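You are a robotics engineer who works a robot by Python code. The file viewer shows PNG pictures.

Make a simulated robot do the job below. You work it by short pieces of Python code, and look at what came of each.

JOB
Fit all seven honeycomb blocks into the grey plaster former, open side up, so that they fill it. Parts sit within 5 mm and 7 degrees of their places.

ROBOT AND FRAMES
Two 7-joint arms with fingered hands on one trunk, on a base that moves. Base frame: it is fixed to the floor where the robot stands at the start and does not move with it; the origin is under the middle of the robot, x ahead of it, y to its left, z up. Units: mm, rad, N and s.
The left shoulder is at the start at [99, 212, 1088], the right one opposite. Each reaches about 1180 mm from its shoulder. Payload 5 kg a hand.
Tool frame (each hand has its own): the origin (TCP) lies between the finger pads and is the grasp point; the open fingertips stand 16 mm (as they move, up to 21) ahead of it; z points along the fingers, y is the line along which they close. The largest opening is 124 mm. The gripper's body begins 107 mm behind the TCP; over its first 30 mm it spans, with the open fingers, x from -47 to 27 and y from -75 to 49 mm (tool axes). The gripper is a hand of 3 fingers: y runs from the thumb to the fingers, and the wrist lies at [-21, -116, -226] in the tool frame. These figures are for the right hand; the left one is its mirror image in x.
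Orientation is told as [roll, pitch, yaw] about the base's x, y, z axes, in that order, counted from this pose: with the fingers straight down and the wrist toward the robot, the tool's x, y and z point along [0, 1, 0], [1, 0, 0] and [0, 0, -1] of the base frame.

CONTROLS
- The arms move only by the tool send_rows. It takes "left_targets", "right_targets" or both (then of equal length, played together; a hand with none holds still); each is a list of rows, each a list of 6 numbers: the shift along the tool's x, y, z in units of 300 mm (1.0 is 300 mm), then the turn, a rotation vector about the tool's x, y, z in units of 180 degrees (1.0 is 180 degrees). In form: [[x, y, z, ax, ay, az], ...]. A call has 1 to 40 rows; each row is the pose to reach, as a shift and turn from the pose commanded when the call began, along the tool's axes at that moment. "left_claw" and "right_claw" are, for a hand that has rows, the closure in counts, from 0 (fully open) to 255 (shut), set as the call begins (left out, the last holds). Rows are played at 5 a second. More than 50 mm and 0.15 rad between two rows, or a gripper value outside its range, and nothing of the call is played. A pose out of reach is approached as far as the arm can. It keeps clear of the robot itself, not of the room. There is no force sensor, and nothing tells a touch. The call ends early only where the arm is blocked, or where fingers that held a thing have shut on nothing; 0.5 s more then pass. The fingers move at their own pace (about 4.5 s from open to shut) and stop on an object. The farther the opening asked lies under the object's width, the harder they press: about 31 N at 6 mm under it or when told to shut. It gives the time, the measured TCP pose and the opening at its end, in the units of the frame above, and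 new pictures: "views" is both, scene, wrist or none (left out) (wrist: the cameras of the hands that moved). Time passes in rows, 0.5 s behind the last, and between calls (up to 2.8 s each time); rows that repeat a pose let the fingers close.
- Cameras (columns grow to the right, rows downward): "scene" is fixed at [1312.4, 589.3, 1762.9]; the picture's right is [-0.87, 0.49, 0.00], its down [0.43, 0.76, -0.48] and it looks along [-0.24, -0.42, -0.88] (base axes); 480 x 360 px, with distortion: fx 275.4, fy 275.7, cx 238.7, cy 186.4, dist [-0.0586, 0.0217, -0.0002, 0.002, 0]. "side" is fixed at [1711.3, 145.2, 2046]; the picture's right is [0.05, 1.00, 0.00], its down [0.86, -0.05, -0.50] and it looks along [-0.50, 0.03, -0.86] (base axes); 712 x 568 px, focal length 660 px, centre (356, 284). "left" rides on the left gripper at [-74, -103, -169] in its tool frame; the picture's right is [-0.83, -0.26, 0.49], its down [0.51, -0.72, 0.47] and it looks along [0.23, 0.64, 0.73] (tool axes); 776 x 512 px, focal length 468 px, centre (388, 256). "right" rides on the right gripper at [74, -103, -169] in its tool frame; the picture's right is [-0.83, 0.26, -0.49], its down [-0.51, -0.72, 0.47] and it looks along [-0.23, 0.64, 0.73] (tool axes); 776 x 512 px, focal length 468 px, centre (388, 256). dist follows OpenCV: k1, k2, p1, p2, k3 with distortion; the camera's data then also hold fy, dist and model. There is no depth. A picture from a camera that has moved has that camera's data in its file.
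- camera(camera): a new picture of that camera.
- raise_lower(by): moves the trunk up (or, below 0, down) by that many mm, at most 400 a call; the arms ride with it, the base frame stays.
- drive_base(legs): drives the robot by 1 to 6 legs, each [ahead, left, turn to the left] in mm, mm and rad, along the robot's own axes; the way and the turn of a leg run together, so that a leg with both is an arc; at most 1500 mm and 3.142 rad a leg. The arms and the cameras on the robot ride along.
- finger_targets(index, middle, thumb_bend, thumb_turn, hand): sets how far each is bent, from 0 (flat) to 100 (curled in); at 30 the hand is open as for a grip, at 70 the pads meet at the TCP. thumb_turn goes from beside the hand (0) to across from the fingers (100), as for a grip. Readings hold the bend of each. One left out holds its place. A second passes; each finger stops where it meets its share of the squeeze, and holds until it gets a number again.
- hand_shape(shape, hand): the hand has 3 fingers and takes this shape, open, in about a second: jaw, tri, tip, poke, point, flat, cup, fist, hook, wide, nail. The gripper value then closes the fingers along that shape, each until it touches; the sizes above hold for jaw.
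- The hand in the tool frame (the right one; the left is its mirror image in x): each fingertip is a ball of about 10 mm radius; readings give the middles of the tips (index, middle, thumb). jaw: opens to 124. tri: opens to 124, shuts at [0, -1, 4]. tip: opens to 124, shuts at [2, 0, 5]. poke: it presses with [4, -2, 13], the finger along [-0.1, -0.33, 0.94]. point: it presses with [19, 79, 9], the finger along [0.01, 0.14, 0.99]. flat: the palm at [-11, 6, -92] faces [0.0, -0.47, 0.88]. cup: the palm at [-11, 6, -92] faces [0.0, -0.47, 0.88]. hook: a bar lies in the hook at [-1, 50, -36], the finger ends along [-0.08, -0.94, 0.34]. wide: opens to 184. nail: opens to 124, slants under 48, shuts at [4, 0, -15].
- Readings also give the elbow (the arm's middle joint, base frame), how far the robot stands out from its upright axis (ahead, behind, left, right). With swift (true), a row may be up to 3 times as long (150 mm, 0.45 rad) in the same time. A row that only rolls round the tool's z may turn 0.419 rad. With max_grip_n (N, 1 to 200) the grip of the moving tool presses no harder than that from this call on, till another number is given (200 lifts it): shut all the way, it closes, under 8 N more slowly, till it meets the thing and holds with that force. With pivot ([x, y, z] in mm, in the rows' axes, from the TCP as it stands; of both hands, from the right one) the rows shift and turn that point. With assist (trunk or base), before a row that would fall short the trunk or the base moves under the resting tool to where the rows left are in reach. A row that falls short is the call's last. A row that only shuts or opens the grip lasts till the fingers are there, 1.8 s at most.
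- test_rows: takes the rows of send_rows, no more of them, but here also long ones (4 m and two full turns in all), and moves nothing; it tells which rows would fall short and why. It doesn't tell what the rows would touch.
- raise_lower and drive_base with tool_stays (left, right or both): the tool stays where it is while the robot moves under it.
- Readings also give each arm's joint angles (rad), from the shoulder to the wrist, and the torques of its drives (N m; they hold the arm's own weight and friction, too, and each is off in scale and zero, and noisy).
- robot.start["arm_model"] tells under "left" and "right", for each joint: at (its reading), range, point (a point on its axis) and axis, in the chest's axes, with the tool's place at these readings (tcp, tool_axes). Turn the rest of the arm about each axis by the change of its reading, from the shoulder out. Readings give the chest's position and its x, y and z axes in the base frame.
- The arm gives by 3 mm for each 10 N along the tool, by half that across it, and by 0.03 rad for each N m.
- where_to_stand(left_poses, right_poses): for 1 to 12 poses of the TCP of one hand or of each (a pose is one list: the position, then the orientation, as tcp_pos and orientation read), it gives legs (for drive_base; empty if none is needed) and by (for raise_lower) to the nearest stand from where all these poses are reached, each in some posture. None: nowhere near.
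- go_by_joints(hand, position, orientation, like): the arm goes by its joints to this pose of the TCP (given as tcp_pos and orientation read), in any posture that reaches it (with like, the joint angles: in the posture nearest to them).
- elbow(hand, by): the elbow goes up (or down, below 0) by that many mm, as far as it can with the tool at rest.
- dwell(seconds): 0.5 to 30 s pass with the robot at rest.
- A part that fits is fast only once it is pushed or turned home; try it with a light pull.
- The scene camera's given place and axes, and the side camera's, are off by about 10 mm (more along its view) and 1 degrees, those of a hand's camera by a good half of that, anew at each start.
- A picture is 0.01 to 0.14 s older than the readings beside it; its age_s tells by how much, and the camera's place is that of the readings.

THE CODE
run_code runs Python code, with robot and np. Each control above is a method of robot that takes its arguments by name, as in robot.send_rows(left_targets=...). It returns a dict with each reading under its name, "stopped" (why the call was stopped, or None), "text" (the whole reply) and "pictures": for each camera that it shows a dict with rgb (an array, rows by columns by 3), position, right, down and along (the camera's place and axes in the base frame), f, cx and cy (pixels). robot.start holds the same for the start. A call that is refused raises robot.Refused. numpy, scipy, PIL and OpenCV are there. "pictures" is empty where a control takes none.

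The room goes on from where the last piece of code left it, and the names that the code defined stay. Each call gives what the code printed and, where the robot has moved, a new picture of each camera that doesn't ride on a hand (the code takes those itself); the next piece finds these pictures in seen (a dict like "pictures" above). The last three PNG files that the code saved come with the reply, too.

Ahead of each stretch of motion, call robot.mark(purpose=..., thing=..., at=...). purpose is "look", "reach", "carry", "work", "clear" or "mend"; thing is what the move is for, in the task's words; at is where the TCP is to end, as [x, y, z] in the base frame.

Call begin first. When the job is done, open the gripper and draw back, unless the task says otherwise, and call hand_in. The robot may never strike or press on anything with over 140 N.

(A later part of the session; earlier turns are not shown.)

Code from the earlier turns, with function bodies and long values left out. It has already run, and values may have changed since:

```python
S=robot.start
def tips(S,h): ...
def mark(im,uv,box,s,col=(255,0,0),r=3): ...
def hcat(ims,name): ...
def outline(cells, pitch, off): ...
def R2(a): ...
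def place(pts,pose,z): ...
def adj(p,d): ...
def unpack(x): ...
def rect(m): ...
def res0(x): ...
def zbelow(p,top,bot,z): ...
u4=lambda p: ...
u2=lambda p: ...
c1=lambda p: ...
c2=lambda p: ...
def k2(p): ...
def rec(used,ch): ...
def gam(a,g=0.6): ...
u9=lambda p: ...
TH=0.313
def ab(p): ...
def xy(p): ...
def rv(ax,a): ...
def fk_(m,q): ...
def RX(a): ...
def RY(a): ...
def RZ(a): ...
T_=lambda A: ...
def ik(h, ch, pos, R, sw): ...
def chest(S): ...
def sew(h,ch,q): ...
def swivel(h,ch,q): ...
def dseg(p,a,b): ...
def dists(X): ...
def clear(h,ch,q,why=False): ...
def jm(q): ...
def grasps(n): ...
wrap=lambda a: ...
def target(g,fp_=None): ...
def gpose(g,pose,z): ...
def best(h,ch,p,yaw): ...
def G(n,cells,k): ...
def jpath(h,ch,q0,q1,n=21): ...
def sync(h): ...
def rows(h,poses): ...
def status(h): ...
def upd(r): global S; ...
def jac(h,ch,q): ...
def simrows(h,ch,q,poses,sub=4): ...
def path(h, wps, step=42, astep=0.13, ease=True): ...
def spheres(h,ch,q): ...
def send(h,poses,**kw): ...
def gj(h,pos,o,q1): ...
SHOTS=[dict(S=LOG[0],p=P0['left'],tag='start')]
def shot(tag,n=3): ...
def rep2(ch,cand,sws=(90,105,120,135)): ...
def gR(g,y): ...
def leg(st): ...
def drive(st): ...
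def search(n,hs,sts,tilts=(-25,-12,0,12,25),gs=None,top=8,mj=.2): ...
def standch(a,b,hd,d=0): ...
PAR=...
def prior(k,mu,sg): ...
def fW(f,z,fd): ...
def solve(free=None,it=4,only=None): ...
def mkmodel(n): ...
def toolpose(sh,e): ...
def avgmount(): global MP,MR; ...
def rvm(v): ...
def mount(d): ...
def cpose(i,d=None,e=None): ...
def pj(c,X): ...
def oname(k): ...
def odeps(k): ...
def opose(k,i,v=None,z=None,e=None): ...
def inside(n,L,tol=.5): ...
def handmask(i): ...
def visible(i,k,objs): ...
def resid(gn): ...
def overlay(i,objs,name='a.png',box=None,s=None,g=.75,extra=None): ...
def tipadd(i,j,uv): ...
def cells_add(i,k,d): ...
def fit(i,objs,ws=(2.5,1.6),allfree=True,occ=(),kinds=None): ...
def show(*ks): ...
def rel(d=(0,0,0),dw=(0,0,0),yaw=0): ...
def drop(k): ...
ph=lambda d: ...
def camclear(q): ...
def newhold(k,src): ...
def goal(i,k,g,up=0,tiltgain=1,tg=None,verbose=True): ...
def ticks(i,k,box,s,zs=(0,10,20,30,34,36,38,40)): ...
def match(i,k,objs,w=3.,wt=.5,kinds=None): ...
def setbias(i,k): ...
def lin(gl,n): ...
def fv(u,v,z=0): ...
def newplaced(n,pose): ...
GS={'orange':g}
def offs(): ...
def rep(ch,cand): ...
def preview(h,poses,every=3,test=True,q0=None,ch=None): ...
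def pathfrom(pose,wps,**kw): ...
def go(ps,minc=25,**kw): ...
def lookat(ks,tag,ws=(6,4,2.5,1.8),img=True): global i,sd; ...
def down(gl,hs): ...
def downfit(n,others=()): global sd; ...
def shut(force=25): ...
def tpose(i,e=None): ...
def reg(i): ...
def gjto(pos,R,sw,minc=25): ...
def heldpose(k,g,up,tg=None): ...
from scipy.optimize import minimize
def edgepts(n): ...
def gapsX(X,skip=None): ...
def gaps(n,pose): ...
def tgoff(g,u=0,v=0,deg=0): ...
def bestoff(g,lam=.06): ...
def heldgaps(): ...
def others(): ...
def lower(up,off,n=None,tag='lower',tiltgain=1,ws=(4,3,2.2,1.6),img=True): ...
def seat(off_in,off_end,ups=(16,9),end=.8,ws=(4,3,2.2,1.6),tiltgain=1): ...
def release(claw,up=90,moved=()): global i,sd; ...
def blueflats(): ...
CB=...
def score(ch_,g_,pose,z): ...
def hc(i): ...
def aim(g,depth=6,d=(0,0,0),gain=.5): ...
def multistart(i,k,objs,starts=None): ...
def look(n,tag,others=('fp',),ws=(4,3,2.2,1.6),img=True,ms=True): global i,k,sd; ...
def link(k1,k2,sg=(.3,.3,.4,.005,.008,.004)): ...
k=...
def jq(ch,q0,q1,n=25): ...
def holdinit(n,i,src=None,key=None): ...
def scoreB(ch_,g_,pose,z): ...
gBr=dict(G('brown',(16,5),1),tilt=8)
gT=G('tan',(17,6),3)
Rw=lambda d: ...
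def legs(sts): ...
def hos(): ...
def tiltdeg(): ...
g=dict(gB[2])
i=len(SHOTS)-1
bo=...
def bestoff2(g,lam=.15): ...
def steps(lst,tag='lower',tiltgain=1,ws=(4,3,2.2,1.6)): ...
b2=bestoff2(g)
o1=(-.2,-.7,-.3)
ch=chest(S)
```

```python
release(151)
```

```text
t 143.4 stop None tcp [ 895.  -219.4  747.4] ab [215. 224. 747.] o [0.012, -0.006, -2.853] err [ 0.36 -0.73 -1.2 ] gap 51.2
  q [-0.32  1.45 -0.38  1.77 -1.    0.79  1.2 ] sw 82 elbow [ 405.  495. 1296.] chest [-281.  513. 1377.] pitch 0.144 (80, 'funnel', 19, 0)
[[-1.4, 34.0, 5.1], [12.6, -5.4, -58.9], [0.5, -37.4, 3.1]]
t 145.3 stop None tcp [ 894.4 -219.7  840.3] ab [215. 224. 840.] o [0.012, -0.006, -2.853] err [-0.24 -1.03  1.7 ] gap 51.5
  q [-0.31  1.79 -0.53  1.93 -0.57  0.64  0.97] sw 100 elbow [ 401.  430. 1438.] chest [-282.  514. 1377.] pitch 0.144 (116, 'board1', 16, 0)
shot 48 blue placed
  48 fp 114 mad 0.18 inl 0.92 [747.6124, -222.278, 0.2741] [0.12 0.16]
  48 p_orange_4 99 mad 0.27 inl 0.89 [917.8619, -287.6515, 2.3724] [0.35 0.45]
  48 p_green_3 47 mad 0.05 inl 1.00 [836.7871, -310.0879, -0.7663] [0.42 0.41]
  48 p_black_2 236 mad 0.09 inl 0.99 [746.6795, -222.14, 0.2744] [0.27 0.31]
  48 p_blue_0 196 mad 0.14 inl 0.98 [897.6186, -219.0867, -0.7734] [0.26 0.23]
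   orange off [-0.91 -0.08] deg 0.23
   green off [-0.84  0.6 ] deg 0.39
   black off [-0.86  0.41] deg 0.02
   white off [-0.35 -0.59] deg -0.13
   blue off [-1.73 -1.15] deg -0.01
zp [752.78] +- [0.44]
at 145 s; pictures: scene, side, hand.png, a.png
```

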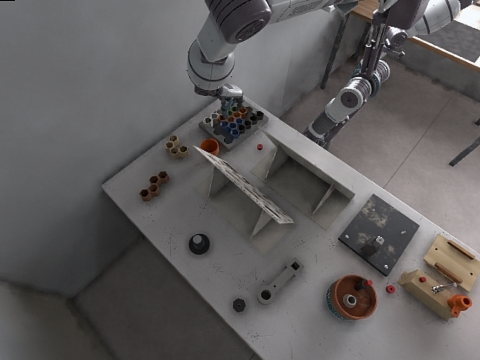

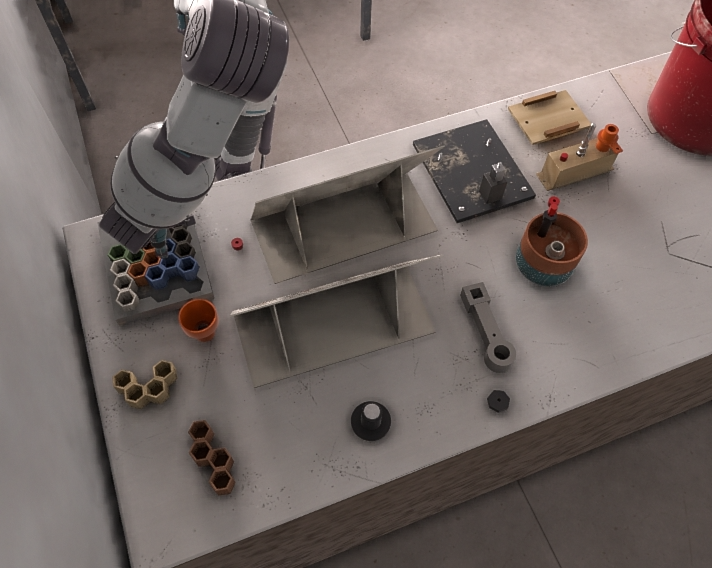

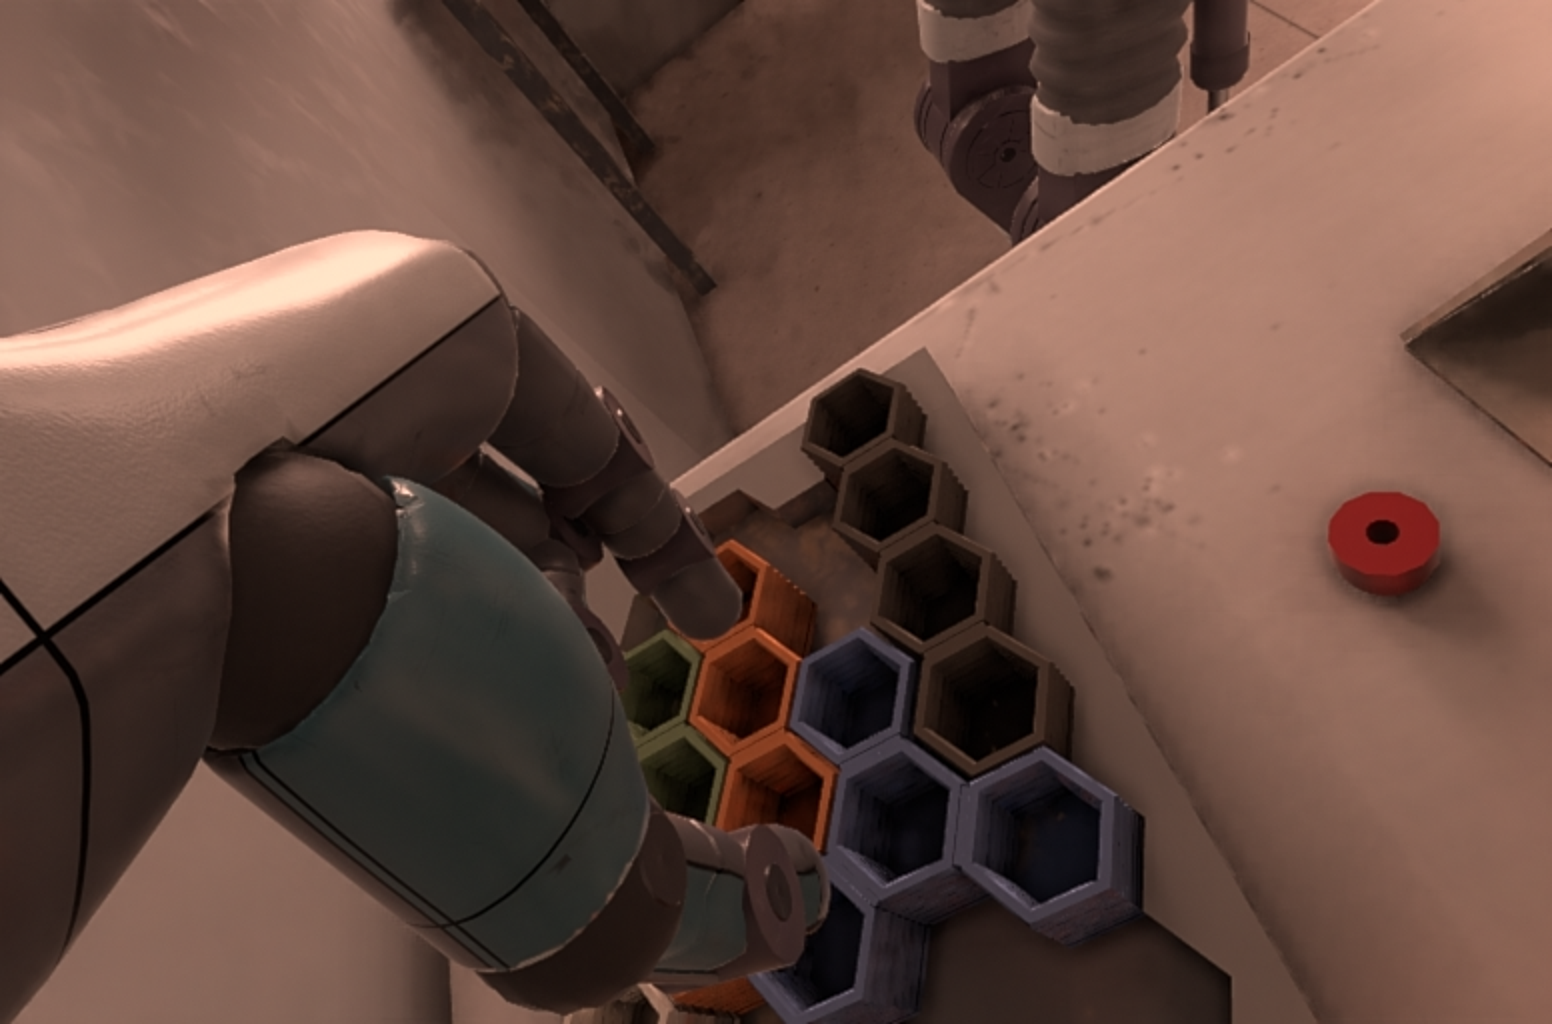

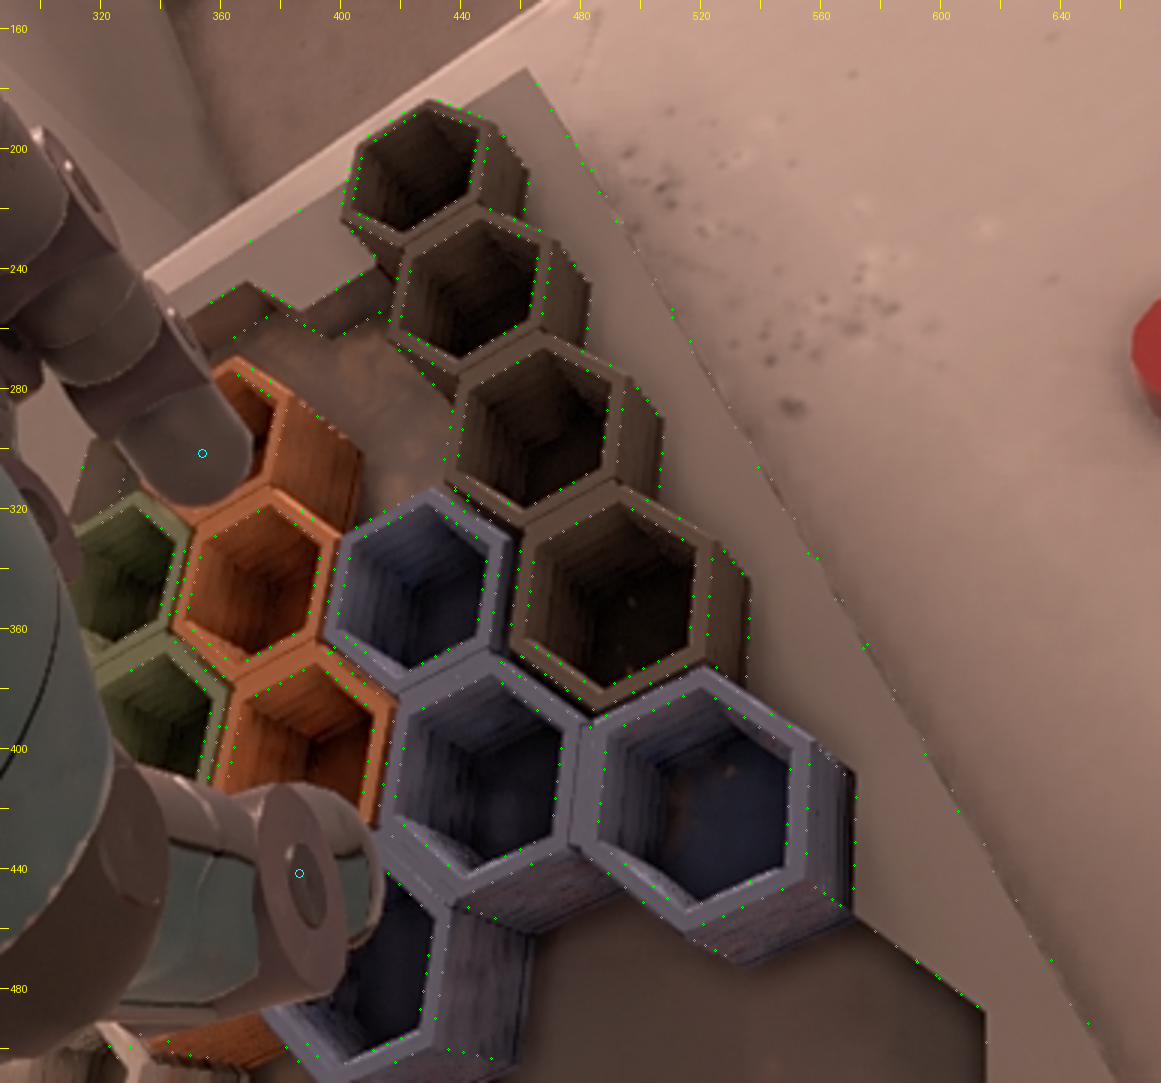

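```python
bestoff(gT); bestoff2(gT)
ch=chest(S)
for g_ in (G('tan',(11,7),3),G('tan',(17,6),3)):
    print('=====',g_['cells'])
    pk,yk=gpose(g_,PAR['t_tan'],737); Rk=gR(g_,yk); pp,yp=gpose(g_,target(g_,PAR['fp']),748); Rp=gR(g_,yp)
    f1=np.degrees(yk-TH)%360; f2=np.degrees(yp-TH)%360
    ps=path('left',[(xy([380,135,860]),ph((178+f1)/2)),(pk+[0,0,60],Rk),(pk,Rk)])
    Q=preview('left',ps,2)
    ps2=pathfrom(ps[-1],[(pk+[0,0,40],Rk),(xy([340,150,860]),ph(f1-60)),(xy([190,230,865]),ph(125)),(xy([120,235,845]),ph(max(f2,75))),(pp+[0,0,50],Rp),(pp,Rp)],astep=.14); preview('left',ps2,3,q0=Q[-1])
```

```text
best off [-0.22 -0.    0.  ] {'wall': 0.9, 'orange': 1.6, 'green': 1.6, 'black': 2.4, 'blue': 0.9}
best off (no wall) [-1.6  -0.07  0.14] {'wall': -0.6, 'orange': 2.3, 'green': 2.9, 'black': 2.3, 'blue': 2.3}
===== (11, 7)
0 [233. 214. 844.] phi -179 [-0.28  1.79 -0.55  1.89 -0.52  0.66  0.96] sw 100 (114, 'funnel', 19) jm 0.62 cam 111
2 [300. 176. 857.] phi -169 [-0.23  1.78 -0.57  1.73 -0.4   0.73  0.98] sw 97 (105, 'funnel', 19) jm 0.78 cam 111
4 [368. 140. 860.] phi -156 [-0.22  1.74 -0.53  1.56 -0.33  0.77  1.07] sw 94 (107, 'board2', 16) jm 0.83 cam 110
6 [425. 117. 851.] phi -143 [-0.23  1.67 -0.49  1.42 -0.29  0.75  1.2 ] sw 90 (86, 'wall', 18) jm 0.89 cam 110
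8 [472.  98. 820.] phi -129 [-0.21  1.53 -0.39  1.29 -0.45  0.72  1.43] sw 80 (62, 'wall', 18) jm 0.94 cam 109
10 [482.  94. 753.] phi -126 [-0.02  1.33 -0.43  1.14 -0.69  0.76  1.52] sw 68 (25, 'board2', 9) jm 1.10 cam 108
11 [482.  94. 737.] phi -126 [ 0.01  1.3  -0.45  1.1  -0.72  0.77  1.51] sw 66 (13, 'board2', 9) jm 1.06 cam 108
worst (13, 'board2', 9, 11) n 12 jm 0.62 cam 108
every row is in reach
0 [482.  94. 760.] phi -126 [-0.04  1.35 -0.43  1.15 -0.68  0.76  1.52] sw 69 (31, 'board2', 9) jm 1.11 cam 108
3 [440. 110. 832.] phi -144 [-0.21  1.54 -0.37  1.33 -0.53  0.85  1.3 ] sw 80 (80, 'wall', 18) jm 0.94 cam 107
6 [385. 132. 853.] phi -168 [-0.2   1.58 -0.36  1.45 -0.66  1.01  1.13] sw 80 (96, 'board2', 16) jm 0.95 cam 105
9 [323. 158. 861.] phi 169 [-0.18  1.57 -0.32  1.6  -0.89  1.16  1.04] sw 78 (74, 'wall', 11) jm 0.85 cam 102
12 [244. 202. 864.] phi 145 [-0.17  1.56 -0.32  1.84 -1.12  1.25  0.98] sw 79 (79, 'wall', 11) jm 0.68 cam 101
15 [183. 232. 865.] phi 121 [-0.06  1.41 -0.34  2.01 -1.41  1.51  0.94] sw 71 (82, 'wall', 11) jm 0.50 cam 94
18 [143. 238. 858.] phi 98 [ 0.1   1.25 -0.47  2.11 -1.66  1.78  0.8 ] sw 66 (81, 'wall', 11) jm 0.22 cam 92
21 [120. 235. 845.] phi 74 [ 0.22  1.15 -0.63  2.17 -1.89  1.97  0.56] sw 66 (89, 'wall', 11) jm 0.04 cam 100
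24 [111. 224. 833.] phi 51 [ 0.39  1.15 -0.89  2.21 -2.1   2.    0.28] sw 73 (92, 'wall', 16) jm 0.00 cam 108
27 [104. 211. 797.] phi 28 [ 0.46  1.12 -1.08  2.21 -2.39  1.97 -0.03] sw 77 (90, 'board1', 5) jm 0.03 cam 111
29 [104. 211. 748.] phi 28 [ 0.44  1.07 -1.12  2.11 -2.45  1.91 -0.05] sw 78 (66, 'board1', 5) jm 0.10 cam 111
worst (31, 'board2', 9, 0) n 30 jm 0.00 cam 91
===== (17, 6)
0 [229. 216. 843.] phi -178 [-0.27  1.8  -0.57  1.9  -0.51  0.63  0.96] sw 100 (115, 'funnel', 19) jm 0.61 cam 111
2 [275. 188. 853.] phi -163 [-0.17  1.81 -0.67  1.82 -0.31  0.6   0.97] sw 100 (106, 'funnel', 19) jm 0.69 cam 111
4 [317. 163. 858.] phi -149 [-0.11  1.81 -0.73  1.75 -0.15  0.55  1.02] sw 99 (104, 'funnel', 19) jm 0.76 cam 111
6 [355. 145. 860.] phi -135 [-0.05  1.8  -0.8   1.71  0.    0.47  1.08] sw 99 (105, 'funnel', 19) jm 0.76 cam 111
8 [388. 133. 860.] phi -120 [ 0.02  1.8  -0.87  1.69  0.16  0.37  1.12] sw 99 (94, 'wall', 18) jm 0.77 cam 111
10 [416. 126. 856.] phi -106 [ 0.12  1.78 -0.97  1.69  0.33  0.23  1.14] sw 97 (85, 'wall', 18) jm 0.78 cam 111
12 [441. 121. 847.] phi -91 [ 0.32  1.75 -1.13  1.69  0.51  0.07  1.11] sw 94 (80, 'wall', 18) jm 0.81 cam 111
14 [465. 117. 833.] phi -77 [ 0.83  1.71 -1.56  1.68  0.51 -0.12  1.23] sw 88 (78, 'board2', 11) jm 0.84 cam 111
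16 [484. 115. 786.] phi -66 [ 1.05  1.63 -1.83  1.61  0.19 -0.23  1.7 ] sw 89 (63, 'board2', 11) jm 0.74 cam 111
18 [484. 115. 737.] phi -66 [ 1.04  1.54 -1.9   1.52 -0.15 -0.23  2.08] sw 94 (46, 'board2', 11) jm 0.66 cam 111
worst (46, 'board2', 11, 18) n 19 jm 0.61 cam 111
every row is in reach
0 [484. 115. 759.] phi -66 [ 1.07  1.58 -1.89  1.56  0.01 -0.23  1.9 ] sw 91 (54, 'board2', 11) jm 0.67 cam 111
3 [437. 126. 832.] phi -84 [ 0.8   1.72 -1.56  1.72  0.45 -0.07  1.2 ] sw 89 (82, 'board2', 11) jm 0.79 cam 111
6 [379. 139. 853.] phi -107 [ 0.29  1.78 -1.12  1.78  0.3   0.17  1.12] sw 96 (98, 'funnel', 19) jm 0.73 cam 111
9 [331. 153. 860.] phi -131 [ 0.09  1.81 -0.92  1.8   0.01  0.37  1.11] sw 98 (106, 'funnel', 19) jm 0.72 cam 111
12 [295. 170. 862.] phi -154 [-0.05  1.8  -0.76  1.8  -0.28  0.57  1.08] sw 98 (112, 'funnel', 19) jm 0.72 cam 111
15 [265. 189. 864.] phi -177 [-0.15  1.77 -0.59  1.81 -0.57  0.76  1.04] sw 95 (120, 'funnel', 19) jm 0.70 cam 111
18 [237. 207. 865.] phi 159 [-0.24  1.71 -0.41  1.86 -0.88  0.98  1.01] sw 90 (107, 'wall', 11) jm 0.65 cam 108
21 [206. 224. 865.] phi 136 [-0.24  1.52 -0.23  1.95 -1.25  1.31  1.  ] sw 77 (88, 'wall', 11) jm 0.57 cam 98
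24 [171. 235. 863.] phi 112 [-0.03  1.33 -0.33  2.05 -1.52  1.64  0.89] sw 67 (80, 'wall', 11) jm 0.36 cam 92
27 [128. 237. 850.] phi 89 [ 0.14  1.18 -0.5   2.13 -1.76  1.89  0.73] sw 64 (81, 'wall', 11) jm 0.12 cam 94
30 [ 93. 193. 764.] phi 88 [ 0.26  0.96 -0.64  1.93 -1.93  1.93  0.66] sw 59 (17, 'board1', 5) jm 0.08 cam 96
31 [ 93. 193. 748.] phi 88 [ 0.26  0.95 -0.65  1.9  -1.96  1.91  0.64] sw 59 (11, 'board1', 5) jm 0.10 cam 98
worst (11, 'board1', 5, 31) n 32 jm 0.05 cam 92
at 145 s; pictures: scene, side
```

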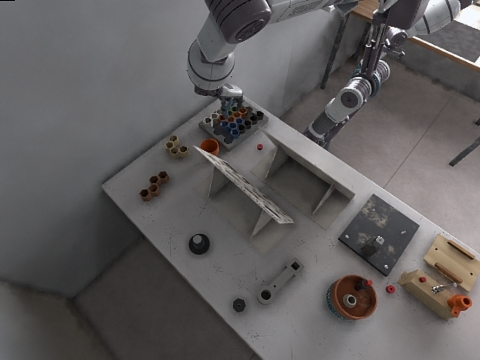

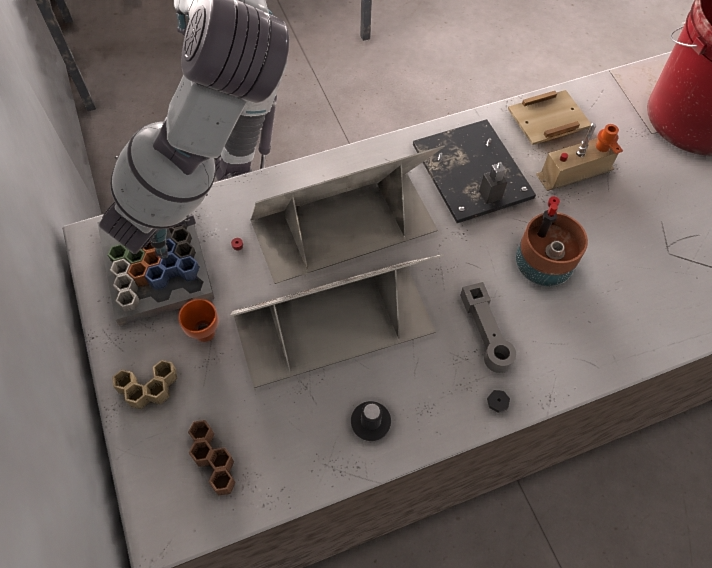

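```python
import warnings; warnings.filterwarnings('ignore')
q0=np.array(S['left_joint angles'])
def sv(ch,q): return np.linalg.svd(jac('left',ch,q)[2],compute_uv=False)[-1]
for g_,sws in ((G('tan',(11,7),3),(95,105,115)),(G('tan',(17,6),3),(55,65,75))):
    print('=====',g_['cells'])
    pk,yk=gpose(g_,PAR['t_tan'],737); Rk=gR(g_,yk); pp,yp=gpose(g_,target(g_,PAR['fp']),748); Rp=gR(g_,yp)
    f1=np.degrees(yk-TH)%360
    for sw in sws:
        Qs=ik('left',ch,pk+[0,0,60],Rk,np.radians(sw))[:,0]; Qs=Qs[jm(Qs)>.1]
        if not len(Qs): continue
        q1=Qs[np.abs(Qs-q0).sum(1).argmin()]
        Qd=simrows('left',ch,q1,pathfrom((pk+[0,0,60],Rk),[(pk,Rk)]))
        print(sw,q1,np.round(jq(ch,q0,q1)),'down',Qd[-1],clear('left',ch,Qd,True),'sv %.3f'%sv(ch,Qd[-1]))
        mid=pathfrom((pk,Rk),[(pk+[0,0,40],Rk),(xy([360,150,860]),ph(f1-50)),(xy([240,225,860]),ph(170))],astep=.14); Qm=simrows('left',ch,Qd[-1],mid)
        print('   mid',Qm[-1],clear('left',ch,Qm,True),jm(Qm).min())
        for sw2 in (85,100):
            q2=ik('left',ch,pp+[0,0,52],Rp,np.radians(sw2))[1,0]; Qe=simrows('left',ch,q2,pathfrom((pp+[0,0,52],Rp),[(pp,Rp)]))
            print('     ',sw2,q2,np.round(jq(ch,Qm[-1],q2)),clear('left',ch,Qe,True),'sv %.3f'%sv(ch,Qe[-1]))
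```

```text
===== (11, 7)
===== (17, 6)
55 [-0.72  1.16  0.4   1.62  0.87 -0.5   0.58] [-22. 174.   0.  nan 112.] down [-0.54  1.13  0.18  1.52  0.82 -0.44  0.58] (40, 'board2', 10, 2) sv 0.127
   mid [-0.96  1.34  0.55  1.89  1.98 -1.16 -1.86] (50, 'board2', 10, 0) 0.016302328814770117
      85 [ 0.95  1.19 -1.49  2.   -1.64  1.58  0.77] [-32. 281.   1.  nan  96.] (38, 'wall', 11, 2) sv 0.275
      100 [ 1.47  1.13 -2.13  2.   -1.51  1.35  0.78] [-28. 292.  14.  nan  96.] (38, 'wall', 11, 0) sv 0.254
65 [-0.86  1.27  0.41  1.62  0.8  -0.41  0.78] [ -3. 152.   0.  nan 112.] down [-0.58  1.25  0.09  1.52  0.72 -0.35  0.82] (42, 'board2', 10, 2) sv 0.099
   mid [-0.97  1.34  0.55  1.89  1.98 -1.15 -1.86] (52, 'board2', 10, 0) 0.004814756762376193
      85 [ 0.95  1.19 -1.49  2.   -1.64  1.58  0.77] [-31. 281.   1.  nan  96.] (38, 'wall', 11, 2) sv 0.275
      100 [ 1.47  1.13 -2.13  2.   -1.51  1.35  0.78] [-27. 291.  14.  nan  96.] (38, 'wall', 11, 0) sv 0.254
at 145 s; pictures: none, as the robot has not moved
```

```python
for tl in (-6,0,7,12):
    g_=dict(G('tan',(17,6),3),tilt=tl); print('== tilt',tl)
    pk,yk=gpose(g_,PAR['t_tan'],737); Rk=gR(g_,yk); pp,yp=gpose(g_,target(g_,PAR['fp']),748); Rp=gR(g_,yp); Rf=lambda d:gR(g_,TH+np.radians(d))
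    f1=np.degrees(yk-TH)%360
    ps=path('left',[(xy([380,130,850]),Rf((178+f1)/2)),(pk+[0,0,55],Rk),(pk,Rk)]); Q=simrows('left',ch,q0,ps)
    print([round(sv(ch,q_),3) for q_ in Q[8:]],Q[-1],clear('left',ch,Q,True),'sw',np.degrees(swivel('left',ch,Q[-1])), 'maxstep',np.abs(np.diff(Q,axis=0)).max())
    mid=pathfrom((pk,Rk),[(pk+[0,0,40],Rk),(xy([360,140,860]),Rf(f1-50)),(xy([240,225,860]),Rf(170))],astep=.14); Qm=simrows('left',ch,Q[-1],mid)
    print('   mid',Qm[-1],clear('left',ch,Qm,True),jm(Qm).min())
    for sw2 in (85,100):
        q2=ik('left',ch,pp+[0,0,52],Rp,np.radians(sw2))[1,0]; Qe=simrows('left',ch,q2,pathfrom((pp+[0,0,52],Rp),[(pp,Rp)]))
        print('     ',sw2,q2,np.round(jq(ch,Qm[-1],q2)),clear('left',ch,Qe,True),'sv %.3f'%sv(ch,Qe[-1]))
print('blue pick sv',sv(ch,np.array([0.02,1.45,-1.3,0.77,0.67,0.88,0.96])))
```

```text
== tilt -6
[np.float64(0.092), np.float64(0.09), np.float64(0.085), np.float64(0.078), np.float64(0.068), np.float64(0.053), np.float64(0.033), np.float64(0.028), np.float64(0.034), np.float64(0.021), np.float64(0.033)] [ 1.6   1.52 -2.52  1.47 -0.86 -0.15  2.88] (28, 'board2', 11, 18) sw 97.24998053449437 maxstep 0.9950339671929085
   mid [-0.17  1.71 -0.51  1.86 -0.84  0.94  1.16] (34, 'board2', 11, 0) 0.015670189334790585
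      85 [ 0.93  1.15 -1.47  2.01 -1.71  1.65  0.88] [39. 71.  9.  8. 92.] (39, 'wall', 11, 0) sv 0.278
      100 [ 1.42  1.1  -2.07  2.01 -1.58  1.42  0.9 ] [39. 77. 21.  9. 99.] (39, 'wall', 11, 0) sv 0.262
== tilt 0
[np.float64(0.091), np.float64(0.085), np.float64(0.076), np.float64(0.064), np.float64(0.049), np.float64(0.035), np.float64(0.041), np.float64(0.056), np.float64(0.063), np.float64(0.059), np.float64(0.06)] [ 1.07  1.54 -1.94  1.52 -0.16 -0.23  2.09] (46, 'board2', 11, 18) sw 93.67567184546967 maxstep 0.3087285023361329
   mid [-0.37  1.87 -0.48  1.89 -0.54  0.74  0.85] (53, 'board2', 11, 0) 0.6210826778297875
      85 [ 0.95  1.19 -1.49  2.   -1.64  1.58  0.77] [ 38.  88.   8.  nan 100.] (38, 'wall', 11, 2) sv 0.275
      100 [ 1.47  1.13 -2.13  2.   -1.51  1.35  0.78] [ 38.  97.  20.  nan 105.] (38, 'wall', 11, 0) sv 0.254
== tilt 7
[np.float64(0.081), np.float64(0.069), np.float64(0.055), np.float64(0.043), np.float64(0.046), np.float64(0.06), np.float64(0.076), np.float64(0.093), np.float64(0.103), np.float64(0.101), np.float64(0.101)] [ 1.03  1.53 -1.87  1.56  0.05 -0.37  1.81] (51, 'funnel', 20, 18) sw 92.75837377848715 maxstep 0.24976999469226835
   mid [-0.17  1.84 -0.68  1.92 -0.49  0.68  0.71] (55, 'funnel', 19, 0) 0.5908936450031002
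      85 [ 0.98  1.22 -1.52  1.98 -1.56  1.51  0.64] [ 37.  70.   4.  16. 106.] (37, 'wall', 11, 2) sv 0.269
      100 [ 1.53  1.16 -2.19  1.98 -1.42  1.28  0.62] [ 37.  78.  16.  19. 110.] (37, 'wall', 11, 0) sv 0.243
== tilt 12
[np.float64(0.067), np.float64(0.052), np.float64(0.044), np.float64(0.053), np.float64(0.068), np.float64(0.084), np.float64(0.1), np.float64(0.117), np.float64(0.127), np.float64(0.124), np.float64(0.124)] [ 1.24  1.52 -2.09  1.59  0.08 -0.48  1.74] (50, 'funnel', 20, 18) sw 93.4682540221999 maxstep 0.26517937748064446
   mid [-0.09  1.84 -0.78  1.94 -0.39  0.63  0.54] (54, 'funnel', 19, 0) 0.49430333799656445
      85 [ 0.99  1.25 -1.54  1.95 -1.49  1.46  0.54] [ 36.  63.   2.  21. 109.] (36, 'wall', 11, 2) sv 0.265
      100 [ 1.57  1.18 -2.24  1.95 -1.35  1.24  0.5 ] [ 36.  71.  13.  24. 111.] (36, 'wall', 11, 1) sv 0.236
blue pick sv 0.09088036007405255
at 145 s; pictures: none, as the robot has not moved
```

```python
g=dict(G('tan',(17,6),3),tilt=6); GS['tan']=g; Rf=lambda d:gR(g,TH+np.radians(d))
pk,yk=gpose(g,PAR['t_tan'],737); Rk=gR(g,yk); f1=np.degrees(yk-TH)%360
ps=path('left',[(xy([380,130,850]),Rf((178+f1)/2)),(pk+[0,0,48],Rk)]); preview('left',ps,4)
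robot.mark(purpose='reach',thing='tan honeycomb block',at=pk.tolist())
go(ps,left_claw=161,minc=40)
lookat(['t_tan'],'tan hover',(8,6,4,2.5,1.8)); print(S['left_fingertips'])
gl=aim(g,5); preview('left',down(gl,[32,20,9,0]),1)
```

```text
0 [229. 216. 841.] phi -178 [-0.27  1.79 -0.57  1.9  -0.5   0.62  0.95] sw 100 (113, 'funnel', 19) jm 0.61 cam 111
4 [319. 158. 849.] phi -148 [-0.04  1.79 -0.81  1.78 -0.09  0.47  0.91] sw 99 (95, 'funnel', 19) jm 0.74 cam 111
8 [391. 127. 849.] phi -119 [ 0.14  1.77 -0.98  1.73  0.26  0.23  0.95] sw 96 (90, 'wall', 18) jm 0.78 cam 111
12 [448. 113. 823.] phi -89 [ 0.85  1.69 -1.58  1.69  0.45 -0.1   1.06] sw 88 (72, 'wall', 18) jm 0.82 cam 111
16 [484. 115. 785.] phi -66 [ 1.06  1.62 -1.82  1.65  0.23 -0.37  1.6 ] sw 89 (65, 'funnel', 19) jm 0.74 cam 111
worst (65, 'funnel', 19, 16) n 17 jm 0.61 cam 111
every row is in reach
t 150.1 stop None tcp [1184.3 -240.9  783.9] ab [484. 115. 784.] o [0.101, -0.004, -0.832] err [ 0.61 -0.55 -1.1 ] gap 47.0
  q [ 1.03  1.62 -1.79  1.64  0.2  -0.36  1.63] sw 89 elbow [ 408.  494. 1360.] chest [-282.  513. 1377.] pitch 0.144 (65, 'funnel', 19, 0)
shot 49 tan hover
  49 t_tan 229 mad 0.24 inl 0.96 [1176.5414, -295.6121, 0.7352] [0.45 0.4 ]
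[[-1.0, 32.4, 5.0], [13.3, -4.7, -56.5], [-0.4, -34.4, 3.4]]
grasp point in tool [-4.37 -0.38 47.15] cmd-true [-0.35  0.38  1.14]
0 [484. 115. 769.] phi -66 [ 1.02  1.59 -1.81  1.62  0.17 -0.36  1.67] sw 90 (58, 'funnel', 19) jm 0.76 cam 111
1 [484. 115. 757.] phi -66 [ 1.01  1.57 -1.82  1.6   0.13 -0.36  1.72] sw 91 (55, 'funnel', 19) jm 0.75 cam 111
2 [484. 115. 746.] phi -66 [ 1.    1.55 -1.83  1.57  0.08 -0.35  1.77] sw 92 (53, 'funnel', 19) jm 0.74 cam 111
3 [484. 115. 737.] phi -66 [ 0.99  1.53 -1.83  1.56  0.05 -0.35  1.81] sw 93 (51, 'funnel', 20) jm 0.73 cam 111
worst (51, 'funnel', 20, 3) n 4 jm 0.73 cam 111
every row is in reach
at 150 s; pictures: scene, side, hand.png, a.png
```

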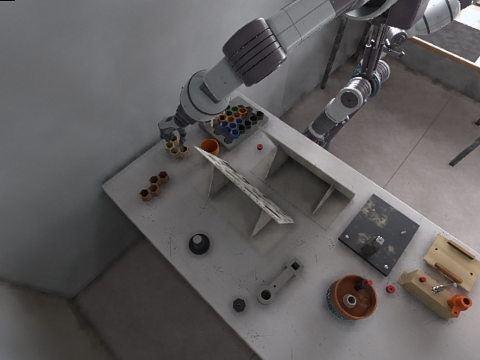

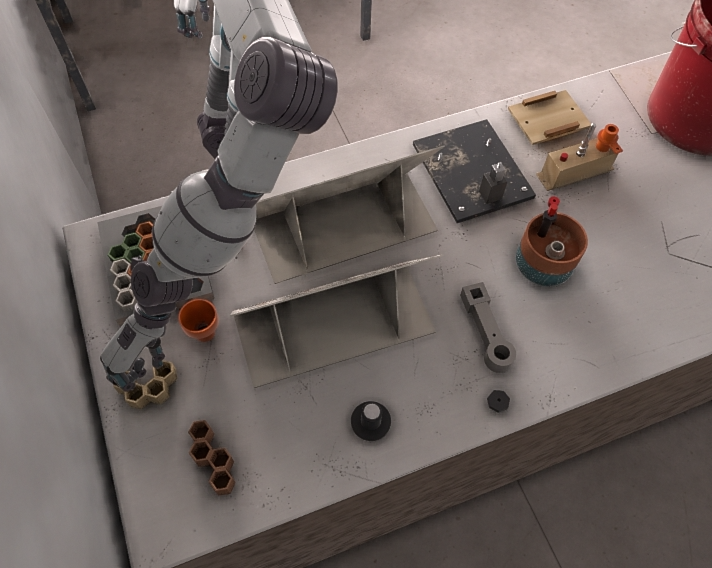

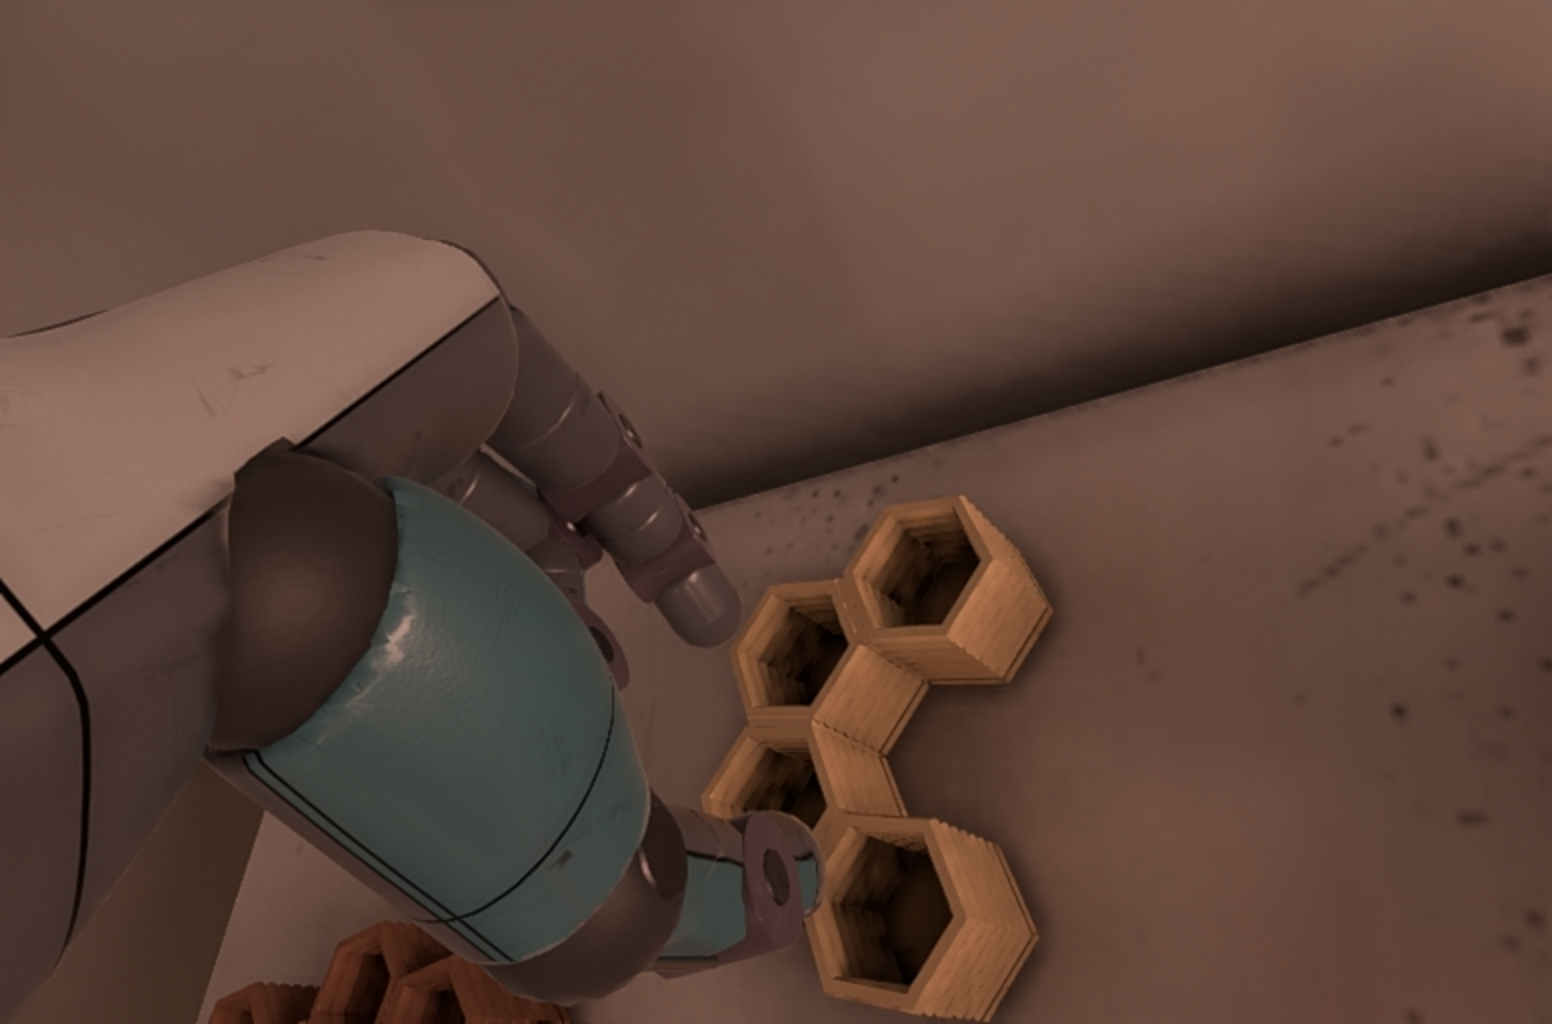

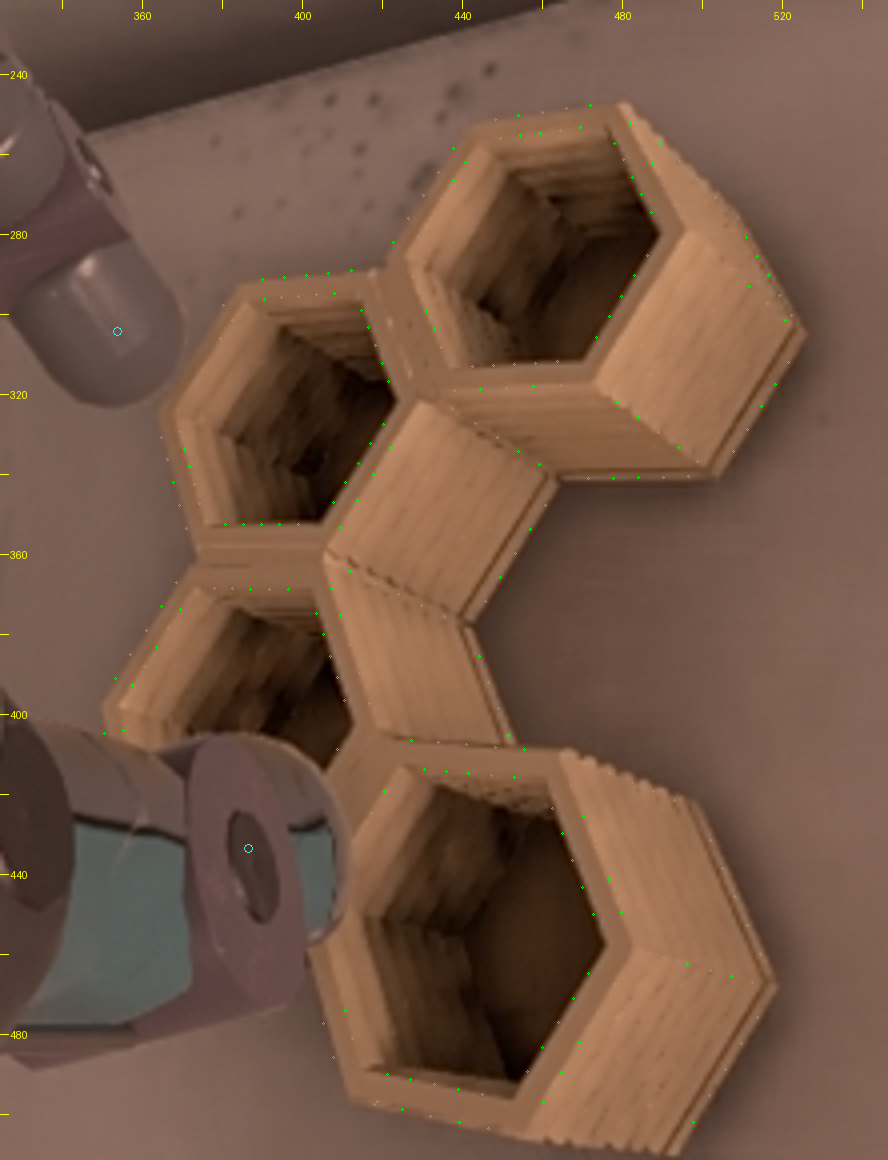

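```python
gl=aim(g,4.8,d=(-.4,.3,0)); go(down(gl,[32,19,8,0]),minc=12)
shot('tan down'); i=len(SHOTS)-1; kk=downfit('tan'); print(S['left_fingertips'],S['left_joint torques'])
t_,R_=tpose(i); gp=R_.T@(gpose(g,PAR[kk],PAR['zb'][0])[0]-t_)
if abs(gp[0])<3 and abs(gp[1]+1)<3 and gp[2]<-3:
    shut(); look('tan','shut',others=())
```

```text
grasp point in tool [-4.75 -0.08 46.95] cmd-true [-0.35  0.38  1.14]
t 151.3 stop None tcp [1182.2 -240.2  736. ] ab [482. 116. 736.] o [0.108, 0.009, -0.833] err [-1.75  0.4  -1.24] gap 47.0
  q [ 0.98  1.53 -1.82  1.56  0.06 -0.35  1.8 ] sw 93 elbow [ 407.  462. 1333.] chest [-282.  514. 1376.] pitch 0.144 (49, 'funnel', 20, 0)
shot 50 tan down
  50 t_tan_d50 174 mad 0.26 inl 0.91 [1176.1152, -295.6938, 0.7375] [0.62 0.53]
grasp point (top) in tool [ 0.71  0.3  -4.73] moved [-0.43 -0.08  0.  ]
[[-1.0, 32.4, 5.0], [13.3, -4.7, -56.5], [-0.4, -34.4, 3.4]] [11.72, 27.66, 9.16, -3.86, -0.6, -0.98, 0.11]
t 152.6 stop None tcp [1183.3 -238.6  736.8] ab [484. 117. 737.] o [0.108, 0.007, -0.833] err [-0.65  2.   -0.44] gap 36.7
  q [ 0.98  1.53 -1.82  1.56  0.05 -0.35  1.81] sw 93 elbow [ 407.  462. 1333.] chest [-282.  514. 1376.] pitch 0.144 (49, 'funnel', 20, 0)
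[[-1.2, 26.0, 5.4], [12.7, -4.5, -62.5], [-0.3, -27.7, 2.4]] [59.0, 96.0, 57.0, 100.0]
shot 51 tan shut
multistart score 170
  51 h_tan_1 186 mad 0.06 inl 0.99 [-42.4902, 35.4582, -9.9806, -0.0073, -0.1084, 0.01] [0.26 0.31]
at 153 s; pictures: scene, side, b.png, hand.png, a.png
```

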